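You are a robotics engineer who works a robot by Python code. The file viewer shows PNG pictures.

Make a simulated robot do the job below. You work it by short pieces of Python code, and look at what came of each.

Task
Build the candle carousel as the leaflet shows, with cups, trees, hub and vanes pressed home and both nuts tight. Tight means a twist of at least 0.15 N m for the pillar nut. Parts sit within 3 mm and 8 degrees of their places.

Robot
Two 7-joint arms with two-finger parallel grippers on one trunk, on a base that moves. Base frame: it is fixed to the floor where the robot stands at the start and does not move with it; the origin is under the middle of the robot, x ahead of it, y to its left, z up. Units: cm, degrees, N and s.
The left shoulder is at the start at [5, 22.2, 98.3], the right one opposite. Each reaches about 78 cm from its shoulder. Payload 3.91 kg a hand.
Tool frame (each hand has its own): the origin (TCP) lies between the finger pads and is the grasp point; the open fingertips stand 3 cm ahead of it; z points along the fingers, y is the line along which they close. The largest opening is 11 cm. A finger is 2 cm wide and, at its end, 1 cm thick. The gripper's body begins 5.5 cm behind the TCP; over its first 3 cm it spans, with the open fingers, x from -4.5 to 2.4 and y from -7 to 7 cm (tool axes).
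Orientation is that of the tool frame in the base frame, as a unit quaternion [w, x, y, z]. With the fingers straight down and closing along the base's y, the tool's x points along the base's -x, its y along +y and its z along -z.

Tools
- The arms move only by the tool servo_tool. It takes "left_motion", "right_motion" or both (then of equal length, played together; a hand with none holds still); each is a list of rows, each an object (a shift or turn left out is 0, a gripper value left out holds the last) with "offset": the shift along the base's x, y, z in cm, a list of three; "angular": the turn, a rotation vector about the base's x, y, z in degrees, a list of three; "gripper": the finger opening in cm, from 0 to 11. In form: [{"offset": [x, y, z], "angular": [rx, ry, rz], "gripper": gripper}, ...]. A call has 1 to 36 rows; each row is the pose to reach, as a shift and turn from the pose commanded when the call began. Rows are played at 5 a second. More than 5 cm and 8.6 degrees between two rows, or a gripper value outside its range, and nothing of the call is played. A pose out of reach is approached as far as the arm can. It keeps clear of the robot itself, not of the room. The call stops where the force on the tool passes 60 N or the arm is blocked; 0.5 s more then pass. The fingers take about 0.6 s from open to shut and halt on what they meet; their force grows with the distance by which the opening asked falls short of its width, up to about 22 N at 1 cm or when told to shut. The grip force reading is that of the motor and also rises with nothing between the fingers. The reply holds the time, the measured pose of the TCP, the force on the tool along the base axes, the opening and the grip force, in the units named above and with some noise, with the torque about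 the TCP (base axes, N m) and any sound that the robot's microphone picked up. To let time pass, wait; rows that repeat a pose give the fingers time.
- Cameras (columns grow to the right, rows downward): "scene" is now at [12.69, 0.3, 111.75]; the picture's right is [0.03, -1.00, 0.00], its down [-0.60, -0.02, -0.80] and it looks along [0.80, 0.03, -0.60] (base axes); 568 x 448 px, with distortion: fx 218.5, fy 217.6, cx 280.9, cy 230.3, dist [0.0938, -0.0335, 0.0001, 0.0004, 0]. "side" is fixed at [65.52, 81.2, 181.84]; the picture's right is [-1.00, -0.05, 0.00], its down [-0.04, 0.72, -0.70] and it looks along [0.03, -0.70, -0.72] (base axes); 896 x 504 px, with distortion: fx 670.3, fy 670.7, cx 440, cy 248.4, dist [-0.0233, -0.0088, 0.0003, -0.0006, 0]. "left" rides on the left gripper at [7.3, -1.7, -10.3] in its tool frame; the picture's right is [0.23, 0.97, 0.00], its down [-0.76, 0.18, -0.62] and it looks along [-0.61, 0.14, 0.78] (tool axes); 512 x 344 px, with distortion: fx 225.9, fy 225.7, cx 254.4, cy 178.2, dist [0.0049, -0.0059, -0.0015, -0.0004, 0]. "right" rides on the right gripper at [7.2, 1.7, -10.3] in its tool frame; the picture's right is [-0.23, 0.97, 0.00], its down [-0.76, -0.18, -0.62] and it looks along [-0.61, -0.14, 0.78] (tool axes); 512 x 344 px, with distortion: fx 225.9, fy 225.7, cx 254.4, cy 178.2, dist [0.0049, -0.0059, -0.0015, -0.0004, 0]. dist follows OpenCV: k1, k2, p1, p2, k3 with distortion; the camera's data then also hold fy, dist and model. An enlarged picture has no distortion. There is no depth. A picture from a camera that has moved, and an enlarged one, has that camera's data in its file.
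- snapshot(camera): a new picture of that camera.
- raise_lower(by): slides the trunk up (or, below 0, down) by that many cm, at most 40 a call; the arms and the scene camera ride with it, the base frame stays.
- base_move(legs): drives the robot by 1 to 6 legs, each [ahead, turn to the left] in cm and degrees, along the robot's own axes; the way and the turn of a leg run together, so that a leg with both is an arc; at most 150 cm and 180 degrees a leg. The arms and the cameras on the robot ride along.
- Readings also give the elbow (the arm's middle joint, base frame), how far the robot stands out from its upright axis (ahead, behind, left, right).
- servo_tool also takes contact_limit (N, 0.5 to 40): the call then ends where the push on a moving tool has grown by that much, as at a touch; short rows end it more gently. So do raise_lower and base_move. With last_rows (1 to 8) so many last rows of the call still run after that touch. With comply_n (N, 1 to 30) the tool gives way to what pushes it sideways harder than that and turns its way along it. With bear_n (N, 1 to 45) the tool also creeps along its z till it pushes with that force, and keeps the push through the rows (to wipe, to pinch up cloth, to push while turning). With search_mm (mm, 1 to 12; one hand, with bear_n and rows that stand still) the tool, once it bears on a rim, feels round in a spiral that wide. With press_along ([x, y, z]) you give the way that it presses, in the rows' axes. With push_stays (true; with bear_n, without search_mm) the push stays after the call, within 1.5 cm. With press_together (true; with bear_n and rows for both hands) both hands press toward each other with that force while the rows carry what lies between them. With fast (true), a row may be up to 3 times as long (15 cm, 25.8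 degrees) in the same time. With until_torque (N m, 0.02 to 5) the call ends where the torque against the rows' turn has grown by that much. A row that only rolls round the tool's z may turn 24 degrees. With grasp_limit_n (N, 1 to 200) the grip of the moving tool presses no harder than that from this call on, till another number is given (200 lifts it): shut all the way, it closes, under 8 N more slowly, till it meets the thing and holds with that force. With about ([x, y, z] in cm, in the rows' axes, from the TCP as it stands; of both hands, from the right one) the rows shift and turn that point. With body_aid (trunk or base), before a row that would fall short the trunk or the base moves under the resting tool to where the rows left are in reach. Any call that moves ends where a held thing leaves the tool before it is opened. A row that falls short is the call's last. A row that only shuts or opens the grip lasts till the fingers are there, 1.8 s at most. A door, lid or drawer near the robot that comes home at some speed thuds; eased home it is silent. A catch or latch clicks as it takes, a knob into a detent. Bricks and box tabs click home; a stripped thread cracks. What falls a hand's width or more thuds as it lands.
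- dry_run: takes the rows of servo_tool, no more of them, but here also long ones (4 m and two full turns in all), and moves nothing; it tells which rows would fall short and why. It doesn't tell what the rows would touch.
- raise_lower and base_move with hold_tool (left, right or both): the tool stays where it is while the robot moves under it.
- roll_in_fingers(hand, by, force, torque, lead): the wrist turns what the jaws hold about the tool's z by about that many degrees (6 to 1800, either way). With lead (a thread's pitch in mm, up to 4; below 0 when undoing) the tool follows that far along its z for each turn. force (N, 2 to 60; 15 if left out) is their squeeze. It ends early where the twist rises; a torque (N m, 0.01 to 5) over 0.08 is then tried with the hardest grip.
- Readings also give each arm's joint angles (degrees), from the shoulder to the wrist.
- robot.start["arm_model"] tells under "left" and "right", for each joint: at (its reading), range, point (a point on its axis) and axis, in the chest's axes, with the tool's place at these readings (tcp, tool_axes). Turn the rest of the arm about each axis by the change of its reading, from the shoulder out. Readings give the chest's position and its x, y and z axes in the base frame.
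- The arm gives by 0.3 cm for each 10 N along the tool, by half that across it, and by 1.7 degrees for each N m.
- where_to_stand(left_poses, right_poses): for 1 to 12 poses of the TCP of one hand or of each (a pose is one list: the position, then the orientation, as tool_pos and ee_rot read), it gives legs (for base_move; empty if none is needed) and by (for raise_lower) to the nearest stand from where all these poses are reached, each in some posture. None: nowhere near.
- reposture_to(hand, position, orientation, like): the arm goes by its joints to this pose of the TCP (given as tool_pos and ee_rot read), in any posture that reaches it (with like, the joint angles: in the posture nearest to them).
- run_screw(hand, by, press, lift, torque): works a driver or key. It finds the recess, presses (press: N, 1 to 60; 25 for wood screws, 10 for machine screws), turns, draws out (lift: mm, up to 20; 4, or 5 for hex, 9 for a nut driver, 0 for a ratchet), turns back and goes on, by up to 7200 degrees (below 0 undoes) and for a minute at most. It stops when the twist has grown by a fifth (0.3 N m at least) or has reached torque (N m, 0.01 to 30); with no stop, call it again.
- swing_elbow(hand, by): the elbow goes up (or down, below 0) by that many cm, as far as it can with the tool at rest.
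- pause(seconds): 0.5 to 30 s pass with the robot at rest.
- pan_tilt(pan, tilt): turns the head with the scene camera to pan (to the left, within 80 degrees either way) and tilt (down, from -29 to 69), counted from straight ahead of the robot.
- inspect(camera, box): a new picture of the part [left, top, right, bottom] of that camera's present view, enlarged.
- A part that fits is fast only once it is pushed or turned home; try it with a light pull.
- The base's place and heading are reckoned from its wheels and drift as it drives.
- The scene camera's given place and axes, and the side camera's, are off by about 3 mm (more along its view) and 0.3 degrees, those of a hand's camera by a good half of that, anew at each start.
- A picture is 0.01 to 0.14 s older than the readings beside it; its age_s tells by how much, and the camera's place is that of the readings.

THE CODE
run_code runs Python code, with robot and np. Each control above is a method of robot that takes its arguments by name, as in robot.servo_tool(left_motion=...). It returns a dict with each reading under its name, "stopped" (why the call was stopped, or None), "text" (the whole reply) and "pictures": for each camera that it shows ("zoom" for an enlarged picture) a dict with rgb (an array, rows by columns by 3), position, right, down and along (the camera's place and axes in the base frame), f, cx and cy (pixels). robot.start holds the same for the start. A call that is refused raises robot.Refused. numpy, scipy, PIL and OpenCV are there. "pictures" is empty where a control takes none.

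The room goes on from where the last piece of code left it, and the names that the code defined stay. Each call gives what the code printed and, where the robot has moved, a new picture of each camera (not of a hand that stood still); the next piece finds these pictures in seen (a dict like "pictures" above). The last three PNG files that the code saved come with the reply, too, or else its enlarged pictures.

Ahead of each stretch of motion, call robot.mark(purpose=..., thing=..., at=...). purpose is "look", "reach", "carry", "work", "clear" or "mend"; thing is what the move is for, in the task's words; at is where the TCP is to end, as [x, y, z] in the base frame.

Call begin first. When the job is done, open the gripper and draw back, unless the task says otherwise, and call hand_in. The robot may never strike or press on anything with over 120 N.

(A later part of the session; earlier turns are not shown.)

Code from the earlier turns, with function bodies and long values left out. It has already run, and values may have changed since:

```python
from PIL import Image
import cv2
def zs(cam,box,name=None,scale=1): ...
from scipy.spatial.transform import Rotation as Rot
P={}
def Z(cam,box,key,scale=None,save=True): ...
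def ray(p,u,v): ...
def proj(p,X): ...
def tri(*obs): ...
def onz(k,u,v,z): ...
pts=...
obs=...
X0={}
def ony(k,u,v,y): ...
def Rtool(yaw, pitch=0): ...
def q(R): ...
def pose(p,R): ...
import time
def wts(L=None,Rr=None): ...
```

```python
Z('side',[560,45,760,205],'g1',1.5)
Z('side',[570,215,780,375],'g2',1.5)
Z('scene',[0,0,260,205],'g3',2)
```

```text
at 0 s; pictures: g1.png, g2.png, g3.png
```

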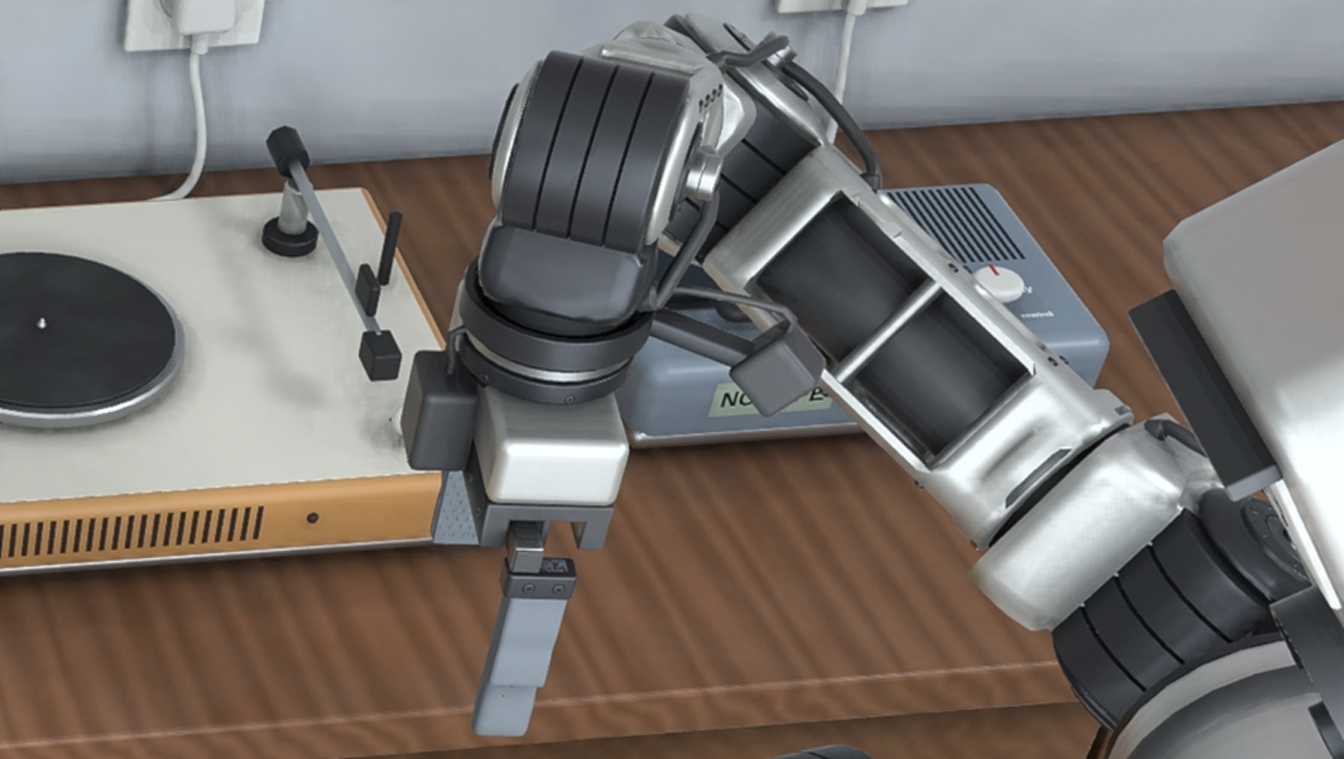

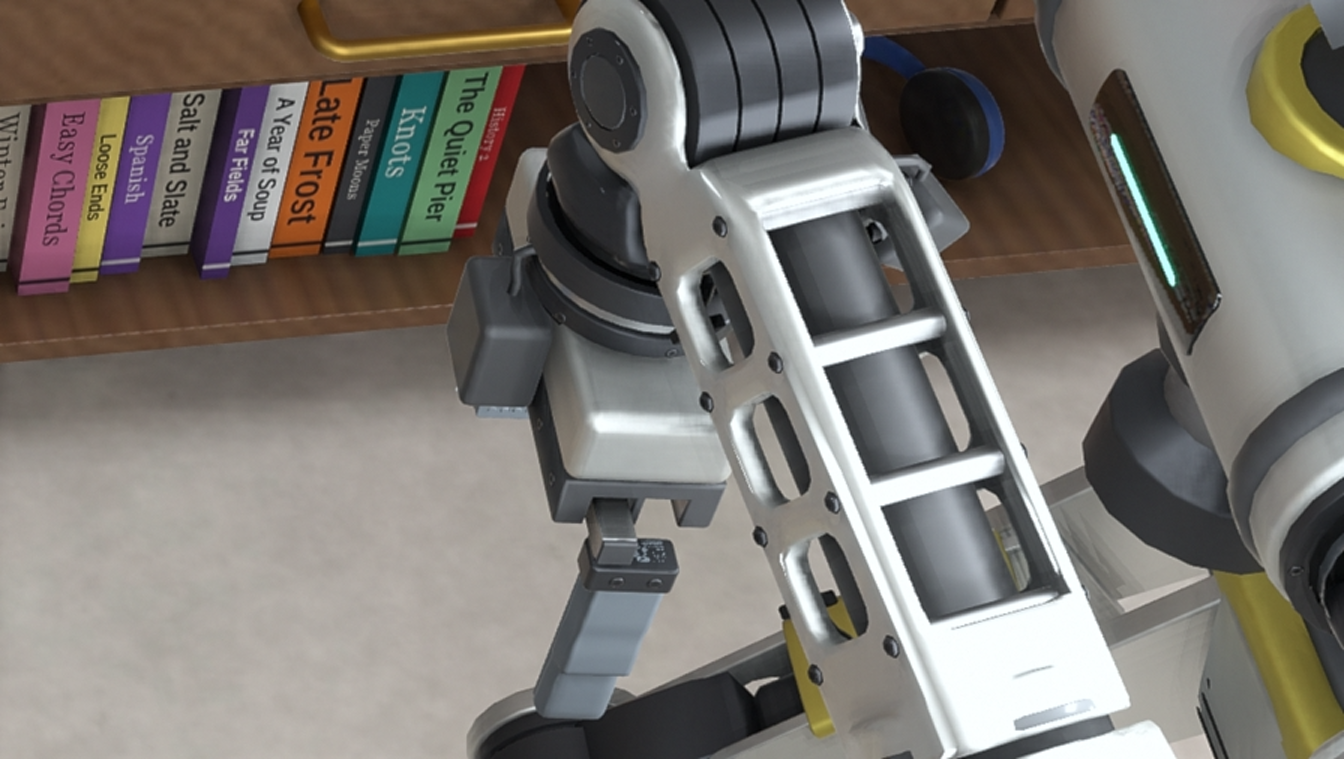

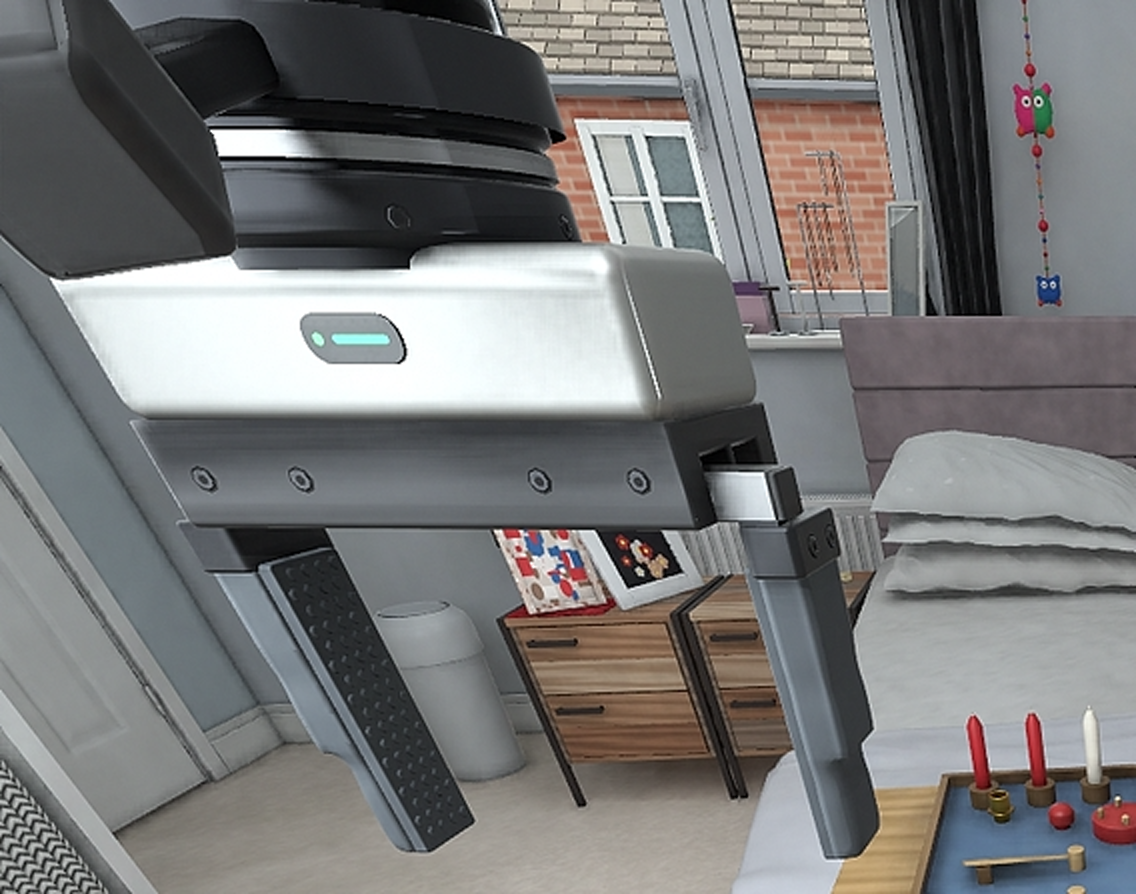

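```python
def Rq(qq): return Rot.from_quat([qq[1],qq[2],qq[3],qq[0]])
CAMT={'left':(np.array([7.3,-1.7,-10.3]),np.array([[0.23,0.97,0],[-0.76,0.18,-0.62],[-0.61,0.14,0.78]]).T),
      'right':(np.array([7.2,1.7,-10.3]),np.array([[-0.23,0.97,0],[-0.76,-0.18,-0.62],[-0.61,-0.14,0.78]]).T)}
def hand_boxes(h,w):
    B=[]
    def add(lo,hi,R=np.eye(3),o=np.zeros(3),n=''):
        lo=np.array(lo,float);hi=np.array(hi,float);B.append((o+R@((lo+hi)/2),(hi-lo)/2,R,n))
    for s in (1,-1):
        a,b=sorted([s*w/2,s*(w/2+1.0)]); add([-1,a,0.8],[1,b,3],n='tip')
        a,b=sorted([s*w/2,s*(w/2+1.5)]); add([-1.1,a,-5.5],[1.1,b,0.8],n='finger')
    add([-2.1,-5.6,-7.3],[2.1,5.6,-5.5],n='rail')
    add([-2.4,-5.6,-10.3],[2.4,5.6,-7.3],n='housing')
    add([-4.5,-2.2,-11.8],[-2.4,2.2,-7.5],n='box')
    add([-3.4,-3.4,-16],[3.4,3.4,-10.3],n='flange')
    add([-3.8,-3.8,-22.5],[3.8,3.8,-16],n='wrist')
    o,R=CAMT[h]; R=Rot.from_matrix(R).as_matrix()
    add([-1.6,-1.6,-2.6],[1.6,1.6,0],R,o,'cam')
    add([3,o[1]-1.2,-14.5],[8,o[1]+1.2,-12],n='stalk')
    return B
def draw_hand(key,h,pos,R,w,img=None):
    p=P[key]; im=p['rgb'].copy() if img is None else img
    S=np.array([[a,b,c] for a in(-1,1) for b in(-1,1) for c in(-1,1)])
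    for c,e,Rb,n in hand_boxes(h,w):
        V=R.apply(c+(S*e)@Rb.T)+pos; uv=proj(p,V)
        for i in range(8):
            for j in range(i):
                if np.abs(S[i]-S[j]).sum()==2: cv2.line(im,tuple(np.round(uv[i]).astype(int).tolist()),tuple(np.round(uv[j]).astype(int).tolist()),(255,0,0),1,cv2.LINE_AA)
    return im
s=robot.start
Image.fromarray(draw_hand('g1','right',np.array(s['right_tool_pos']),Rq(s['right_ee_rot']),11)).save('a.png')
Image.fromarray(draw_hand('g3','left',np.array(s['left_tool_pos']),Rq(s['left_ee_rot']),11)).save('b.png')
Image.fromarray(draw_hand('g2','left',np.array(s['left_tool_pos']),Rq(s['left_ee_rot']),11)).save('c.png')
```

```text
at 0 s; pictures: a.png, b.png, c.png
```

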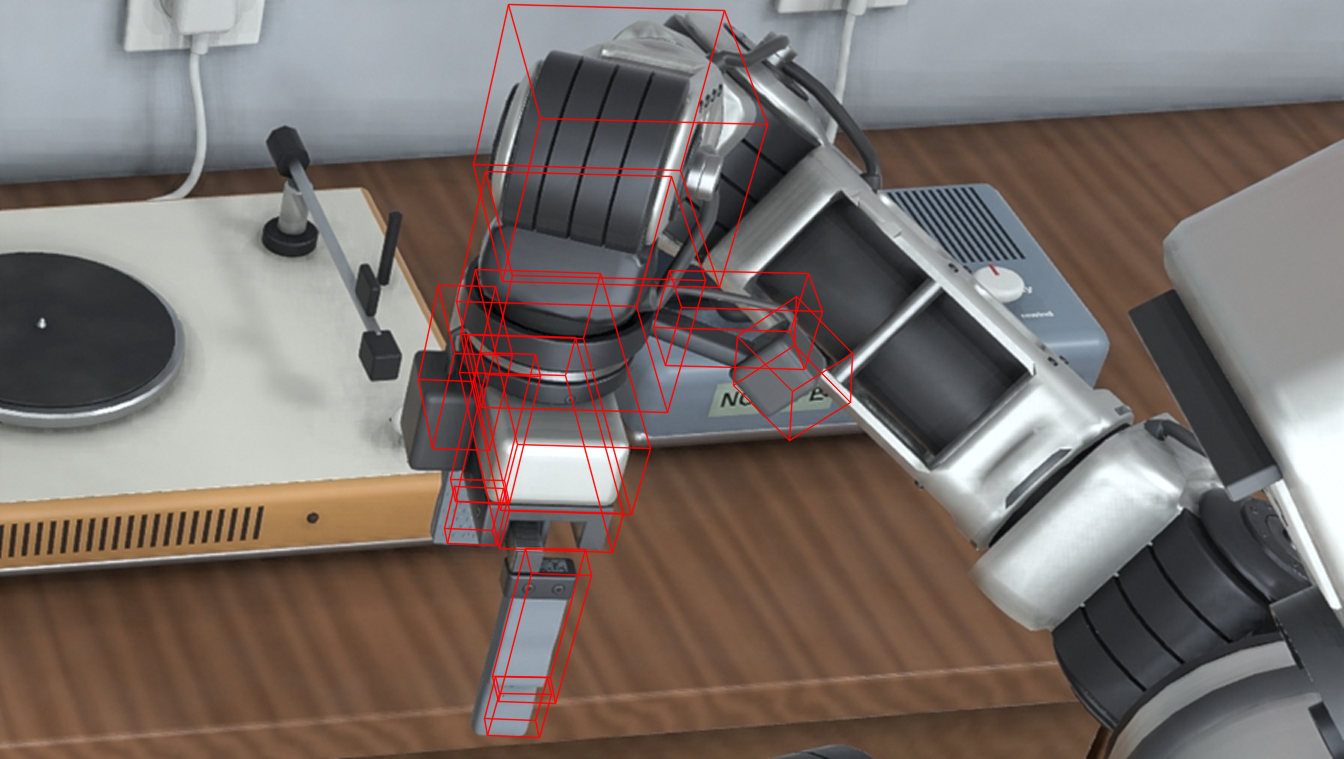

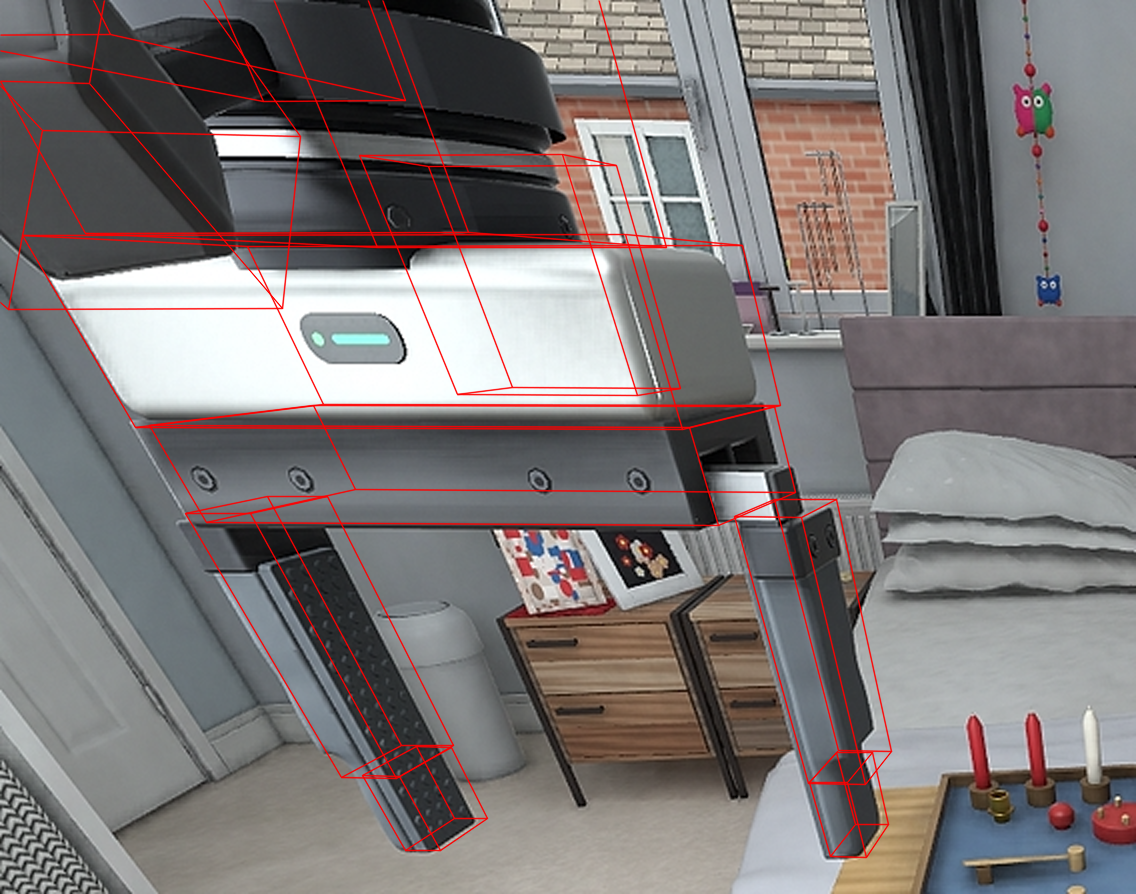

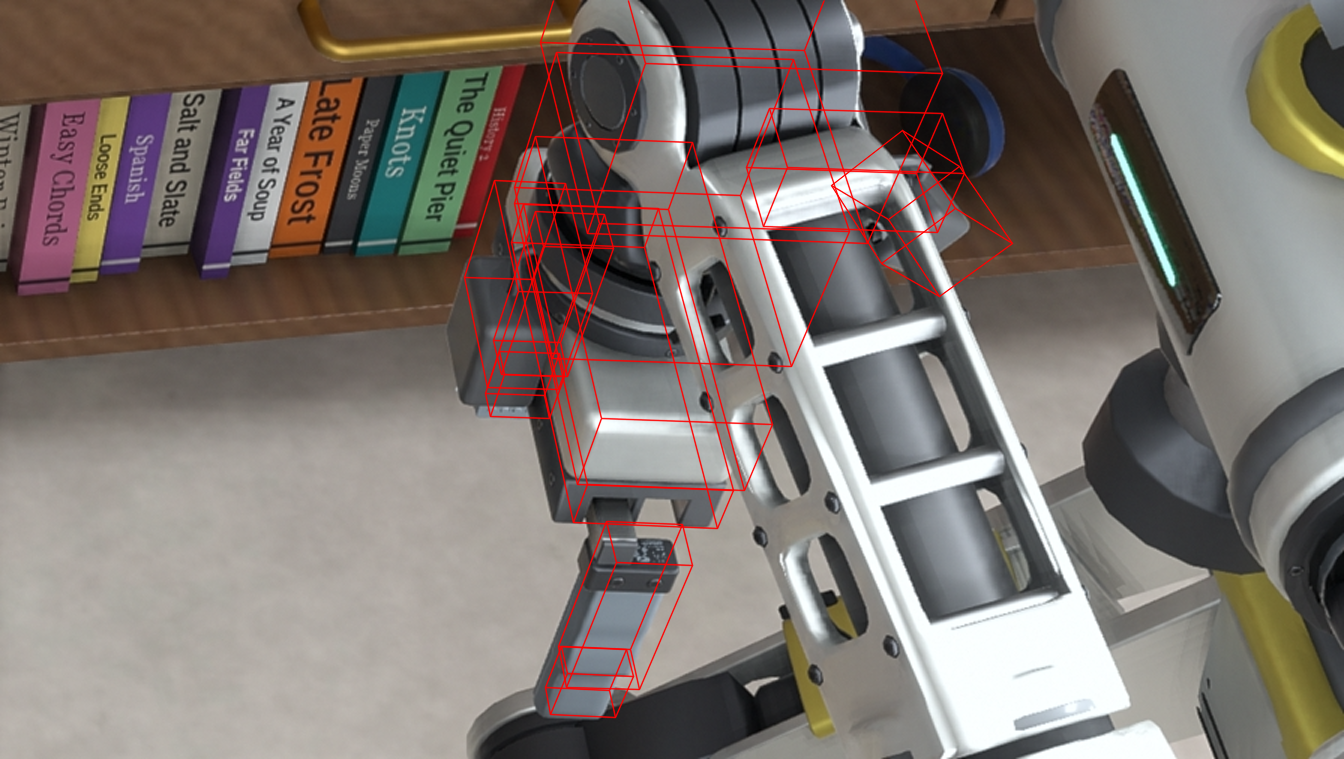

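```python
ST=dict(robot.start)
def upd(r):
    for k,v in r.items():
        if k not in('pictures',): ST[k]=v
    return r
robot.mark(purpose='reach',thing='candle cups on the tray',at=[36.4,17.3,111.3])
r=upd(robot.raise_lower(by=9)); 
r=upd(robot.pan_tilt(pan=0,tilt=56)); print(r['text'])
Z('side',[520,280,896,504],'k1',1.5)
Z('scene',[130,220,430,448],'k2',2)
```

```text
t: 2.9
left_tool_pos: [36.43, 17.26, 111.03]
left_ee_rot: [0.0, -0.001, 1.0, 0.0]
left_wrist_force: [-0.7, -0.2, -0.2]
left_torque: [0.02, 0.0, 0.02]
left_opening: 11.0
left_grasp_force: 0.0
left_joint angles: [113.8, 42.3, -73.8, 103.6, -62.9, 115.5, -109.7]
left_elbow: [25.88, 41.15, 117.14]
right_tool_pos: [35.79, -18.88, 111.7]
right_ee_rot: [0.0, 0.0, 1.0, -0.001]
right_wrist_force: [0.3, 0.1, -0.5]
right_torque: [0.01, 0.0, 0.02]
right_opening: 11.01
right_grasp_force: 0.0
right_joint angles: [116.6, 45.4, -75.7, 104.9, -60.9, 115.5, -111.4]
right_elbow: [24.95, -42.07, 117.25]
trunk travel left (down, up): [-31.5, 16.7]
robot x, y, heading: [-0.19, 0.13, 0.1]
stands out: [41.0, 29.3, 47.6, 48.8]
chest position: [-0.03, 0.11, 107.0]
chest axes: [[1.0, 0.0, 0.0], [0.0, 1.0, 0.0], [0.0, 0.0, 1.0]]
head pan, tilt: [0.1, 56.0]
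at 3 s; pictures: scene, right, left, side, k1.png, k2.png
```

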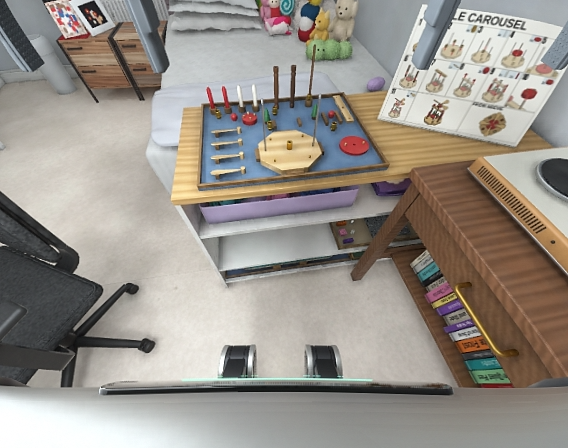

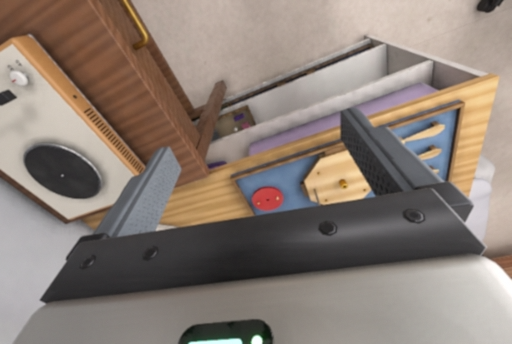

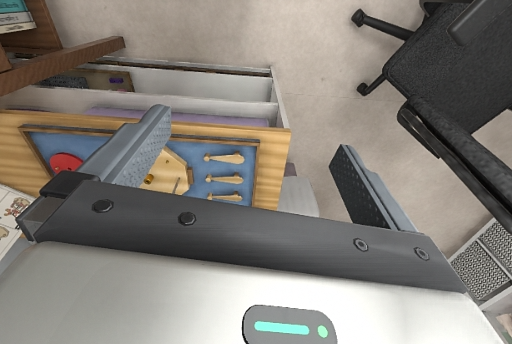

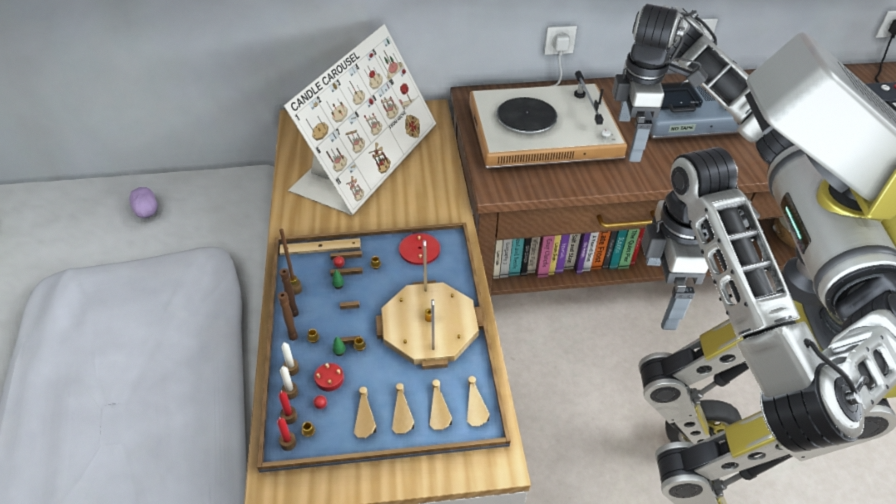

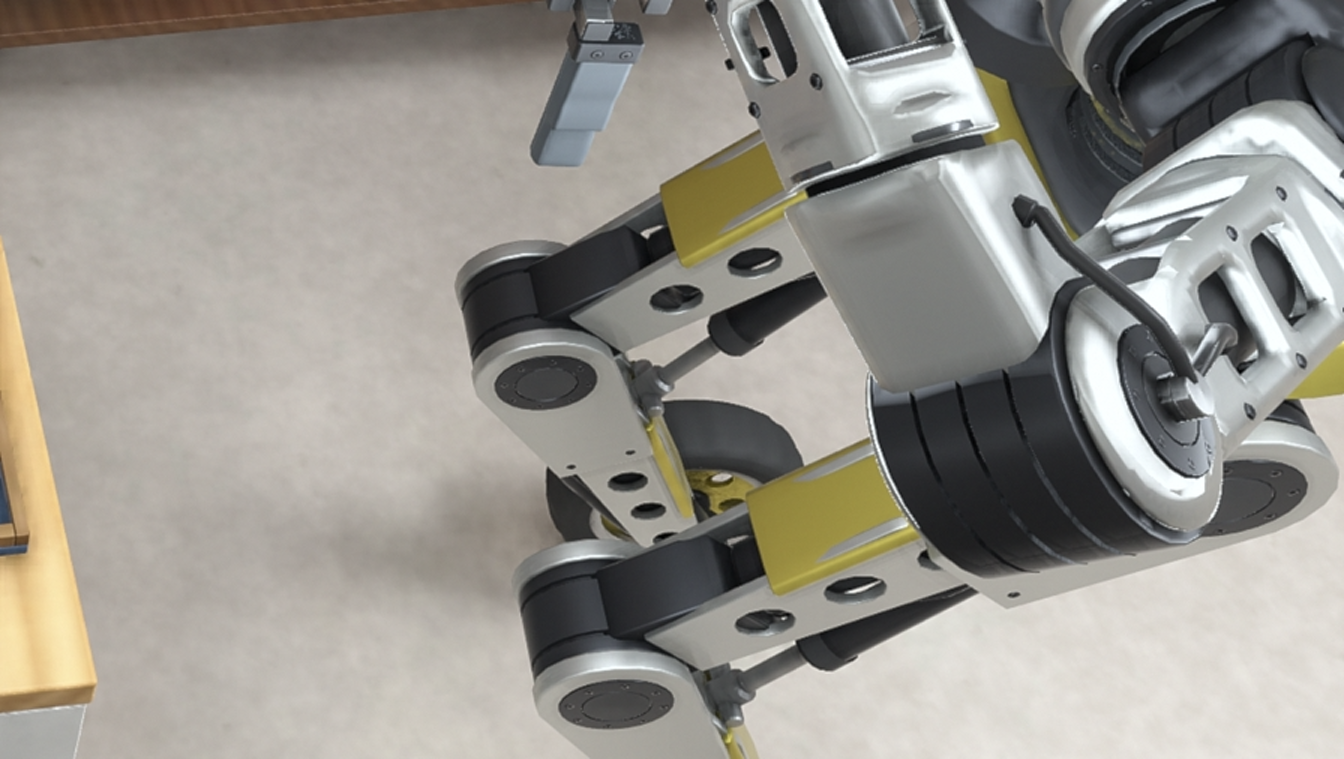

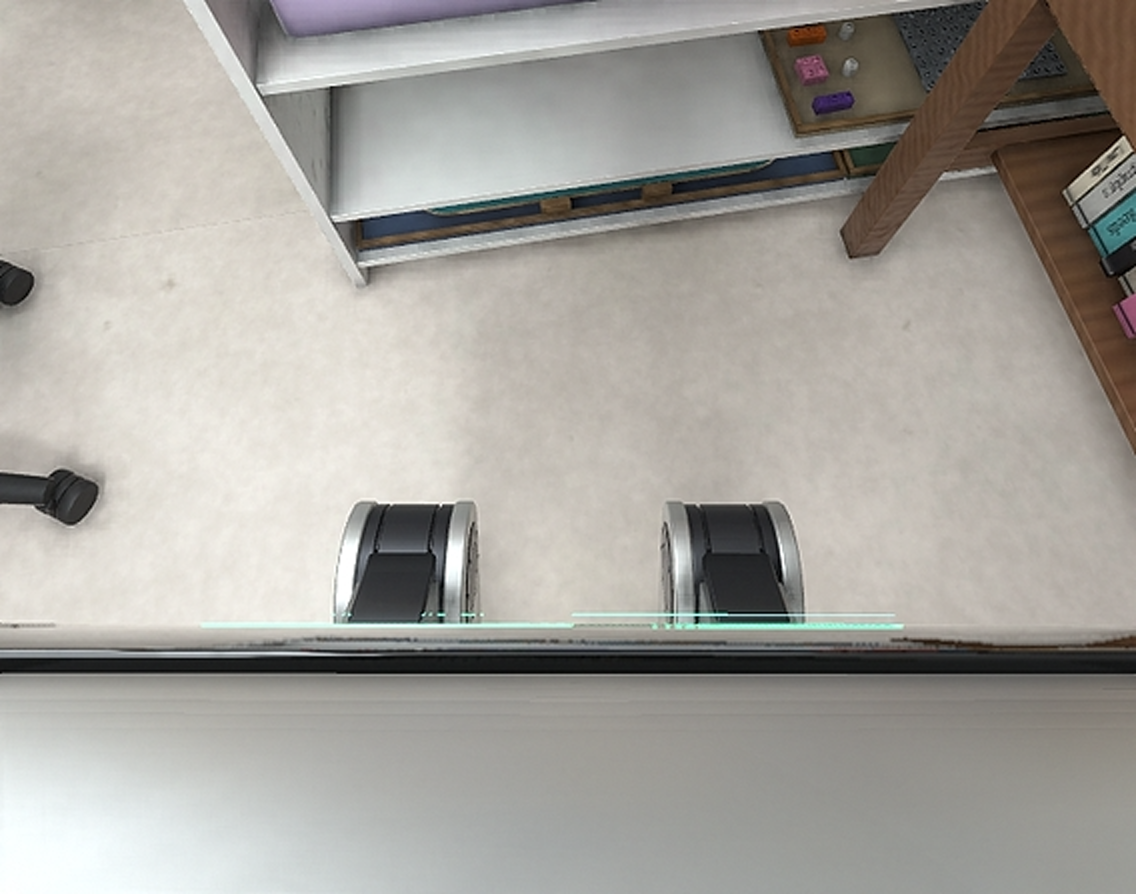

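```python
TH=np.radians(9.47); O0=np.array([71.85,-2.67,0])
RT=Rot.from_euler('z',TH)
def T(X): return RT.inv().apply(np.array(X,float)-O0)
def W(X): return RT.apply(np.array(X,float))+O0
print(P['k2']['position'])
print('Rknee front inner',tri(('k1',474,378),('k2',667,503)))
print('Lknee front outer',tri(('k1',534,700),('k2',357,503)))
for uv,z in [((362,286),0),((860,257),0),((15,285),0),((75,500),0)]: print(uv,onz('k2',*uv,z).round(1),T(onz('k2',*uv,z)).round(1))
P['scene1']=dict(seen['scene'])
print('board1',T(tri(('scene0',195,305),('scene1',201,235))[0]),'board2',T(tri(('scene0',210,350),('scene1',219,268))[0]))
print('handle',T(tri(('side0',601,219),('scene1',459,288))[0]))
for z in (5,10): print('wheel',z,onz('k1',720,490,z))
Z('scene',[470,45,565,120],'l1')
Z('scene',[380,60,475,135],'l2')
```

```text
[1.110e+01 1.000e-02 1.178e+02]
Rknee front inner (array([20.44, -7.78, 41.93]), [0.41, 0.41])
Lknee front outer (array([20.49, 16.61, 42.61]), [0.57, 0.57])
(362, 286) [52.5 29.7  0. ] [-13.8  35.1   0. ]
(860, 257) [ 56.8 -41.4   0. ] [-21.2 -35.7   0. ]
(15, 285) [52.5 78.7  0. ] [-5.7 83.4  0. ]
(75, 500) [25.3 61.4  0. ] [-35.4  70.8   0. ]
board1 [-7.35034047 36.34466942 43.79      ] board2 [-12.95335664  34.11616995  23.16      ]
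handle [-47.32178575 -33.34856958  64.86      ]
wheel 5 [-10.85781497 -21.2683006    5.        ]
wheel 10 [ -8.69829747 -18.3710969   10.        ]
at 3 s; pictures: l1.png, l2.png
```

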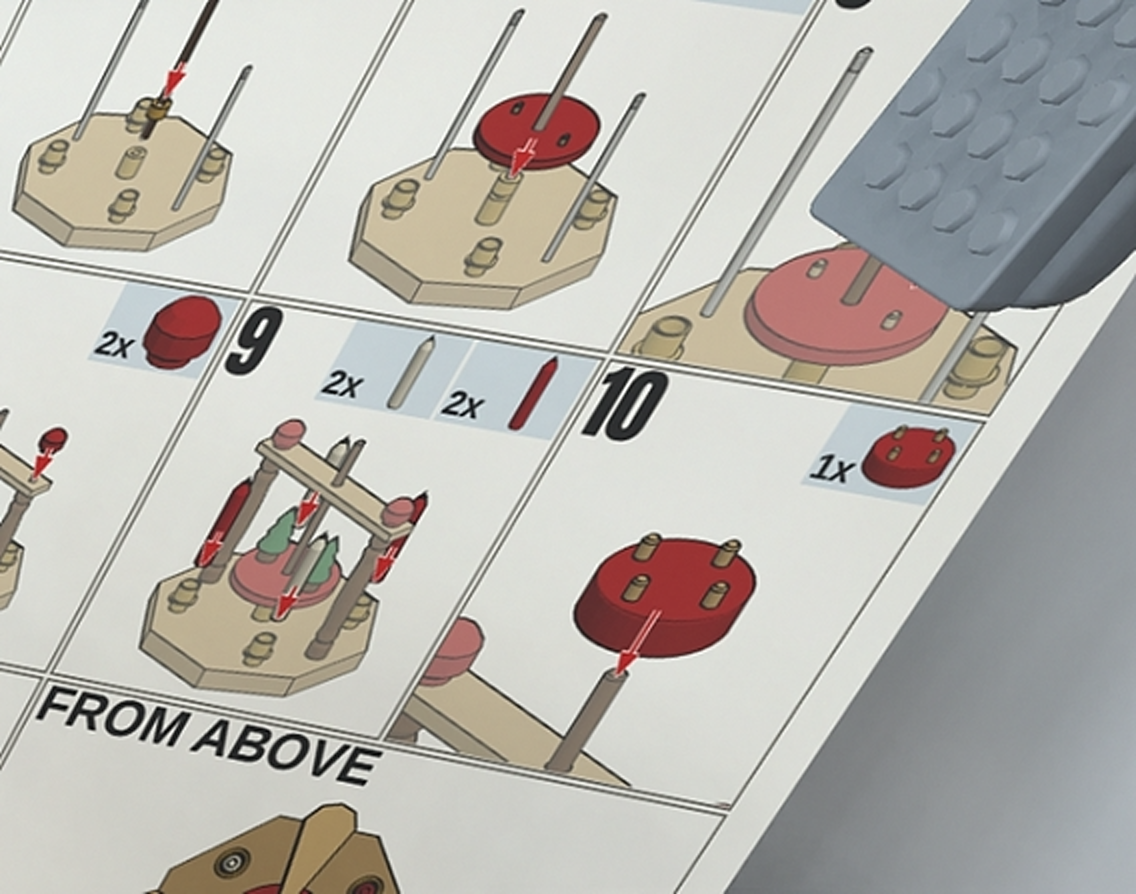

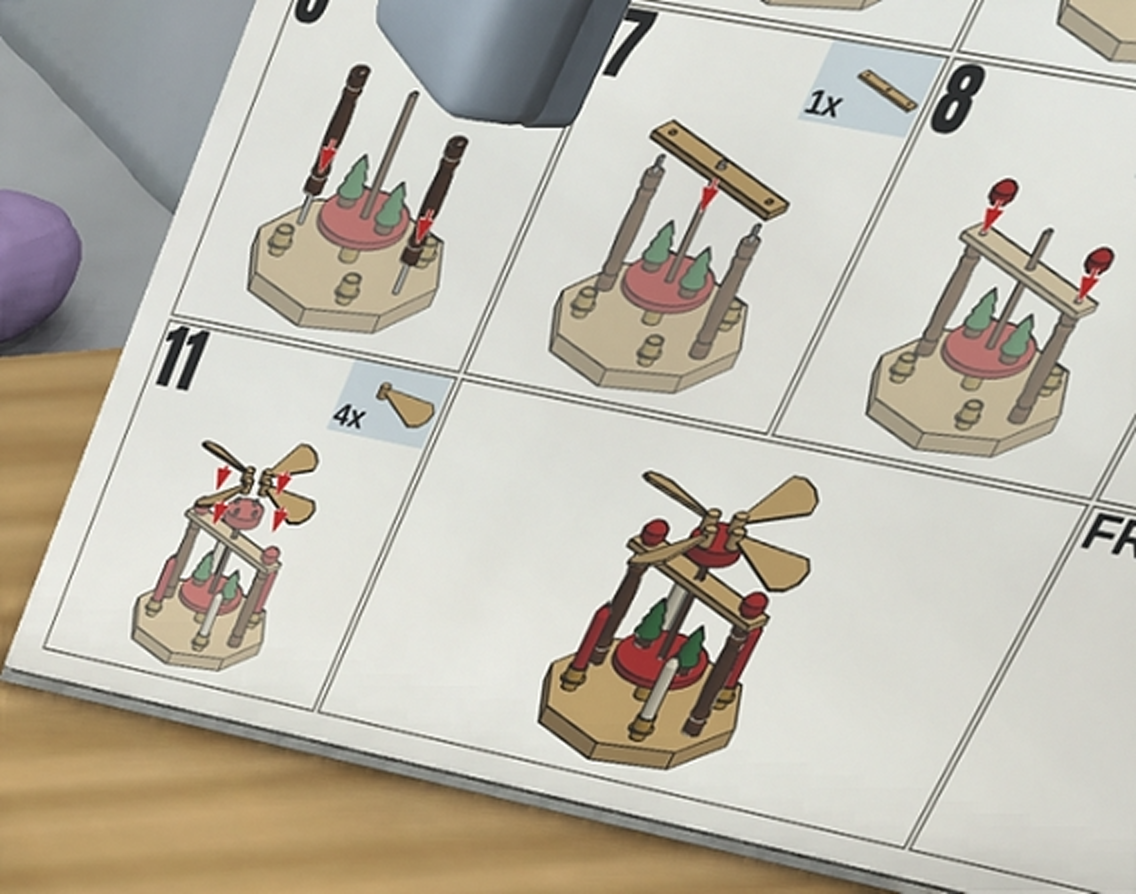

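```python
AM=robot.start['arm_model']
def rotm(a,t):
    a=np.asarray(a,float);a=a/np.linalg.norm(a);K=np.array([[0,-a[2],a[1]],[a[2],0,-a[0]],[-a[1],a[0],0]])
    return np.eye(3)+np.sin(t)*K+(1-np.cos(t))*K@K
def fk(h,qd,jac=False):
    m=AM[h];R=np.eye(3);t=np.zeros(3);pts=[];ax=[]
    for i in range(7):
        p=np.array(m['point'][i]);a=np.array(m['axis'][i])
        pts.append(R@p+t);ax.append(R@a)
        Ri=rotm(a,np.radians(qd[i]-m['at'][i]))
        t=R@(p-Ri@p)+t;R=R@Ri
    tcp=R@np.array(m['tcp'])+t;Rt=R@np.array(m['tool_axes']).T
    if jac:
        J=np.array([np.r_[np.cross(a,tcp-p),a] for a,p in zip(ax,pts)]).T
        return tcp,Rt,np.array(pts),J
    return tcp,Rt,np.array(pts)
def ik(h,p,R,q0,it=60,mar=3):
    m=AM[h];lo=np.array(m['range'])[:,0]+mar;hi=np.array(m['range'])[:,1]-mar
    qd=np.clip(np.array(q0,float),lo,hi);Rm=R.as_matrix()
    for k in range(it):
        t,Rt,pts,J=fk(h,qd,True)
        e=np.r_[p-t,20*Rot.from_matrix(Rm@Rt.T).as_rotvec()]
        if np.linalg.norm(e)<0.02: break
        J=J.copy();J[3:]*=20
        n=np.linalg.norm(e); e2=e*min(1,8/n)
        free=np.ones(7,bool)
        for _ in range(4):
            Jf=J*free; dq=np.degrees(Jf.T@np.linalg.solve(Jf@Jf.T+0.5*np.eye(6),e2))
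            bad=((qd+dq<lo)&(qd<=lo+1e-6))|((qd+dq>hi)&(qd>=hi-1e-6))
            if not (bad&free).any(): break
            free&=~bad
        qd=np.clip(qd+dq,lo,hi)
    t,Rt,pts=fk(h,qd)
    return qd,float(np.linalg.norm(np.r_[p-t,20*Rot.from_matrix(Rm@Rt.T).as_rotvec()])),pts
F=72.42
L={k:T(v) for k,v in X0.items()}
for k,v in L.items(): print(k,v.round(2))
```

```text
rodL_top [-3.000e-02  7.560e+00  8.938e+01]
rodR_top [-2.000e-02 -7.560e+00  8.932e+01]
rodL_bot [-0.    7.57 74.56]
rodR_bot [-3.000e-02 -7.590e+00  7.451e+01]
sock [ 2.000e-02 -1.000e-02  7.677e+01]
pinFL [ 5.28  5.33 75.19]
pinFR [ 5.28 -5.35 75.12]
pinNL [-5.33  5.37 75.17]
pinNR [-5.34 -5.32 75.11]
cupR [ 10.05 -17.49  74.98]
cupM [14.24  4.24 75.05]
cupF [23.38  1.16 75.08]
treeR [ 18.31 -12.75  77.72]
treeL [18.33  4.8  77.78]
nutR [ 18.12 -19.01  73.55]
beamC [ 22.27 -24.83  73.2 ]
o1 [ 3.32  8.17 70.41]
o2 [-3.95  9.52 74.51]
o3 [-9.49  3.95 74.46]
o4 [-9.56 -3.91 74.42]
o5 [-3.93 -9.6  74.28]
o6 [ 3.85 -9.54 74.4 ]
o7 [ 9.43 -4.03 74.41]
o8 [ 9.39  3.95 74.49]
cupL [23.91 21.81 75.1 ]
nutL [21.87 16.31 73.68]
candR1 [27.5  23.51 81.59]
candR2 [27.52 18.26 81.59]
candW1 [27.52 13.07 81.56]
candW2 [27.53  7.82 81.53]
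holdR1 [27.54 23.54 74.38]
holdR2 [27.53 18.31 74.4 ]
hubp1 [20.48  8.98 74.88]
hubp2 [18.35 10.6  74.85]
hubp3 [19.97 12.76 74.87]
hubp4 [22.12 11.09 74.88]
vane1 [13.86 15.02 74.33]
vane2 [ 7.06 15.05 74.35]
vane3 [ 0.24 15.1  74.37]
vane4 [-6.56 15.12 74.36]
pilL [27.53 -0.11 85.61]
pilR [27.51 -6.12 85.6 ]
spin [ 27.49 -12.67  90.52]
beamN [ 14.77 -24.83  73.2 ]
beam_c1 [ 13.24 -26.08  73.17]
beam_c2 [ 13.21 -23.47  73.25]
beam_c2b [ 13.27 -23.63  72.43]
beam_c3 [ 31.27 -23.55  73.2 ]
beam_c4 [ 31.3  -26.24  73.14]
disc [-5.000e-02 -2.151e+01  7.320e+01]
dp1 [  0.1  -18.55  73.81]
dp2 [ -0.23 -24.41  73.78]
rail1 [ 12.97 -21.66  73.61]
rail1b [ 12.98 -20.86  72.48]
tableNL [-13.72  35.51  71.19]
sideb [-15.4  -32.79  73.99]
sidebleg [-15.89 -36.05  68.12]
leafTL [ 27.15 -44.13  98.21]
leafBL [ 14.9  -36.08  72.13]
leafBR [ -9.59 -70.4   71.99]
at 3 s; pictures: none, as the robot has not moved
```

```python
np.set_printoptions(suppress=True,precision=2,linewidth=150)
def prof(key,X,u,v):
    # silhouette point -> radius and height about the vertical axis through X
    o,d=ray(key,u,v);dh=d[:2]/np.linalg.norm(d[:2]);t=((X[:2]-o[:2])@d[:2])/(d[:2]@d[:2]);p=o+t*d
    return round(float(np.cross(np.r_[dh,0],np.r_[p[:2]-X[:2],0])[2]),2),round(float(p[2]),2)
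def pr(key,X,*uv):
    out=[]
    for a in uv:
        l=prof(key,X,a[0],a[1]);r=prof(key,X,a[2],a[3]);out.append(('dia',round(l[0]-r[0],2),'z',round((l[1]+r[1])/2,2)))
    return out
print('cup',pr('c1',X0['cupR'],(977,341,1039,341),(961,384,1042,384),(973,414,1021,414)))
print('cupL',pr('c2',X0['cupL'],(272,334,329,334),(270,375,342,375),(288,404,331,404)))
print('tree',pr('c3',X0['treeR'],(472,634,516,634),(457,667,513,667),(444,708,512,708),(452,740,502,740)))
print('tree s',pr('s3',X0['treeR'],(941,628,1026,628),(932,675,1050,675),(926,722,1072,722),(957,775,1055,775)))
print('nut',pr('c2',X0['nutL'],(449,367,499,367),(437,385,511,385),(438,405,512,405),(454,424,499,424)))
print('cand',pr('c2',X0['candR2'],(383,111,399,111),(374,138,416,138),(393,302,434,302),(374,303,455,303),(378,350,459,350)))
print('spin',pr('c3',X0['spin'],(447,86,471,86),(392,522,445,522),(391,555,443,555),(372,566,455,566),(370,622,450,622)))
print('pil',pr('c3',X0['pilR'],(219,255,274,255),(218,300,273,300),(224,308,268,308),(217,320,271,320),(219,345,269,345),(210,450,266,450),(208,580,252,580),(203,630,254,630)))
hubc=np.mean([X0['hubp%d'%i] for i in(1,2,3,4)],0)
print('hub',pr('c2',hubc,(559,395,726,395),(562,433,728,433)),'pin',pr('c2',X0['hubp2'],(642,397,662,397),(642,415,662,415)))
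print('vane',pr('c4',X0['vane4'],(608,529,667,529),(612,587,671,587)))
print('disc',pr('c5',X0['disc'],(390,490,741,512),(547,497,580,497)),'pin',pr('c5',X0['dp1'],(451,483,475,483),(449,501,473,501)))
print('sock',pr('c1',X0['sock'],(470,499,537,499),(487,498,520,498),(467,572,533,572)))
print('rod',pr('c1',X0['rodL_top'],(191,48,215,48),(193,90,217,90),(206,590,227,590)),'pin',pr('c1',X0['pinNL'],(314,682,338,682),(314,701,338,701)))
for uv in [(1263,178),(1700,140),(500,238)]: print('rim inner foot',T(onz('s3',*uv,F)))
for uv in [(907,379),(1283,348),(907,410),(907,577),(1292,545),(1296,578)]: print('rail',T(onz('s3',*uv,73.62)))
for uv in [(249,489),(387,478),(251,509),(253,741),(396,727),(255,762)]: print('rail2',T(onz('s1',*uv,73.62)))
for a,b in [((1406,612),(330,551)),((1672,532),(330,600)),((1464,670),(243,577)),((1556,668),(246,592))]: print('vane blade',T(tri(('s4',*a),('c4',*b))[0]))
```

```text
cup [('dia', 1.81, 'z', 74.89), ('dia', 2.37, 'z', 73.44), ('dia', 1.42, 'z', 72.4)]
cupL [('dia', 1.82, 'z', 75.04), ('dia', 2.31, 'z', 73.59), ('dia', 1.39, 'z', 72.53)]
tree [('dia', 1.38, 'z', 76.13), ('dia', 1.78, 'z', 74.97), ('dia', 2.17, 'z', 73.53), ('dia', 1.61, 'z', 72.38)]
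tree s [('dia', 1.46, 'z', 76.42), ('dia', 2.03, 'z', 75.18), ('dia', 2.54, 'z', 73.92), ('dia', 1.71, 'z', 72.48)]
nut [('dia', 1.6, 'z', 74.47), ('dia', 2.38, 'z', 73.85), ('dia', 2.39, 'z', 73.13), ('dia', 1.46, 'z', 72.44)]
cand [('dia', 0.51, 'z', 81.02), ('dia', 1.35, 'z', 80.11), ('dia', 1.38, 'z', 74.36), ('dia', 2.71, 'z', 74.33), ('dia', 2.75, 'z', 72.6)]
spin [('dia', 0.75, 'z', 90.48), ('dia', 1.82, 'z', 76.18), ('dia', 1.8, 'z', 74.98), ('dia', 2.88, 'z', 74.58), ('dia', 2.81, 'z', 72.48)]
pil [('dia', 1.77, 'z', 85.52), ('dia', 1.79, 'z', 84.07), ('dia', 1.44, 'z', 83.82), ('dia', 1.77, 'z', 83.43), ('dia', 1.64, 'z', 82.6), ('dia', 1.88, 'z', 79.06), ('dia', 1.53, 'z', 74.41), ('dia', 1.79, 'z', 72.55)]
hub [('dia', 5.37, 'z', 73.97), ('dia', 5.39, 'z', 72.62)] pin [('dia', 0.63, 'z', 74.75), ('dia', 0.63, 'z', 74.13)]
vane [('dia', 1.4, 'z', 74.25), ('dia', 1.43, 'z', 72.47)]
disc [('dia', 9.1, 'z', 73.19), ('dia', 0.84, 'z', 73.14)] pin [('dia', 0.62, 'z', 73.73), ('dia', 0.62, 'z', 73.16)]
sock [('dia', 1.75, 'z', 76.63), ('dia', 0.86, 'z', 76.65), ('dia', 1.76, 'z', 74.38)]
rod [('dia', 0.55, 'z', 89.22), ('dia', 0.55, 'z', 88.2), ('dia', 0.55, 'z', 74.47)] pin [('dia', 0.6, 'z', 74.97), ('dia', 0.6, 'z', 74.4)]
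rim inner foot [ 13.26 -27.49  72.42]
rim inner foot [  4.83 -27.55  72.42]
rim inner foot [ 27.81 -27.54  72.42]
rail [ 19.95 -21.72  73.62]
rail [ 12.97 -21.72  73.62]
rail [ 19.95 -20.92  73.62]
rail [ 19.96 -16.72  73.62]
rail [ 12.98 -16.7   73.62]
rail [ 12.94 -15.87  73.62]
rail2 [17.99 -7.2  73.62]
rail2 [14.02 -7.15 73.62]
rail2 [17.94 -6.45 73.62]
rail2 [17.99  1.84 73.62]
rail2 [14.06  1.81 73.62]
rail2 [17.95  2.56 73.62]
vane blade [-4.54 22.82 72.9 ]
vane blade [-8.48 22.47 74.21]
vane blade [-5.4  24.47 73.23]
vane blade [-6.63 24.44 73.48]
at 3 s; pictures: none, as the robot has not moved
```

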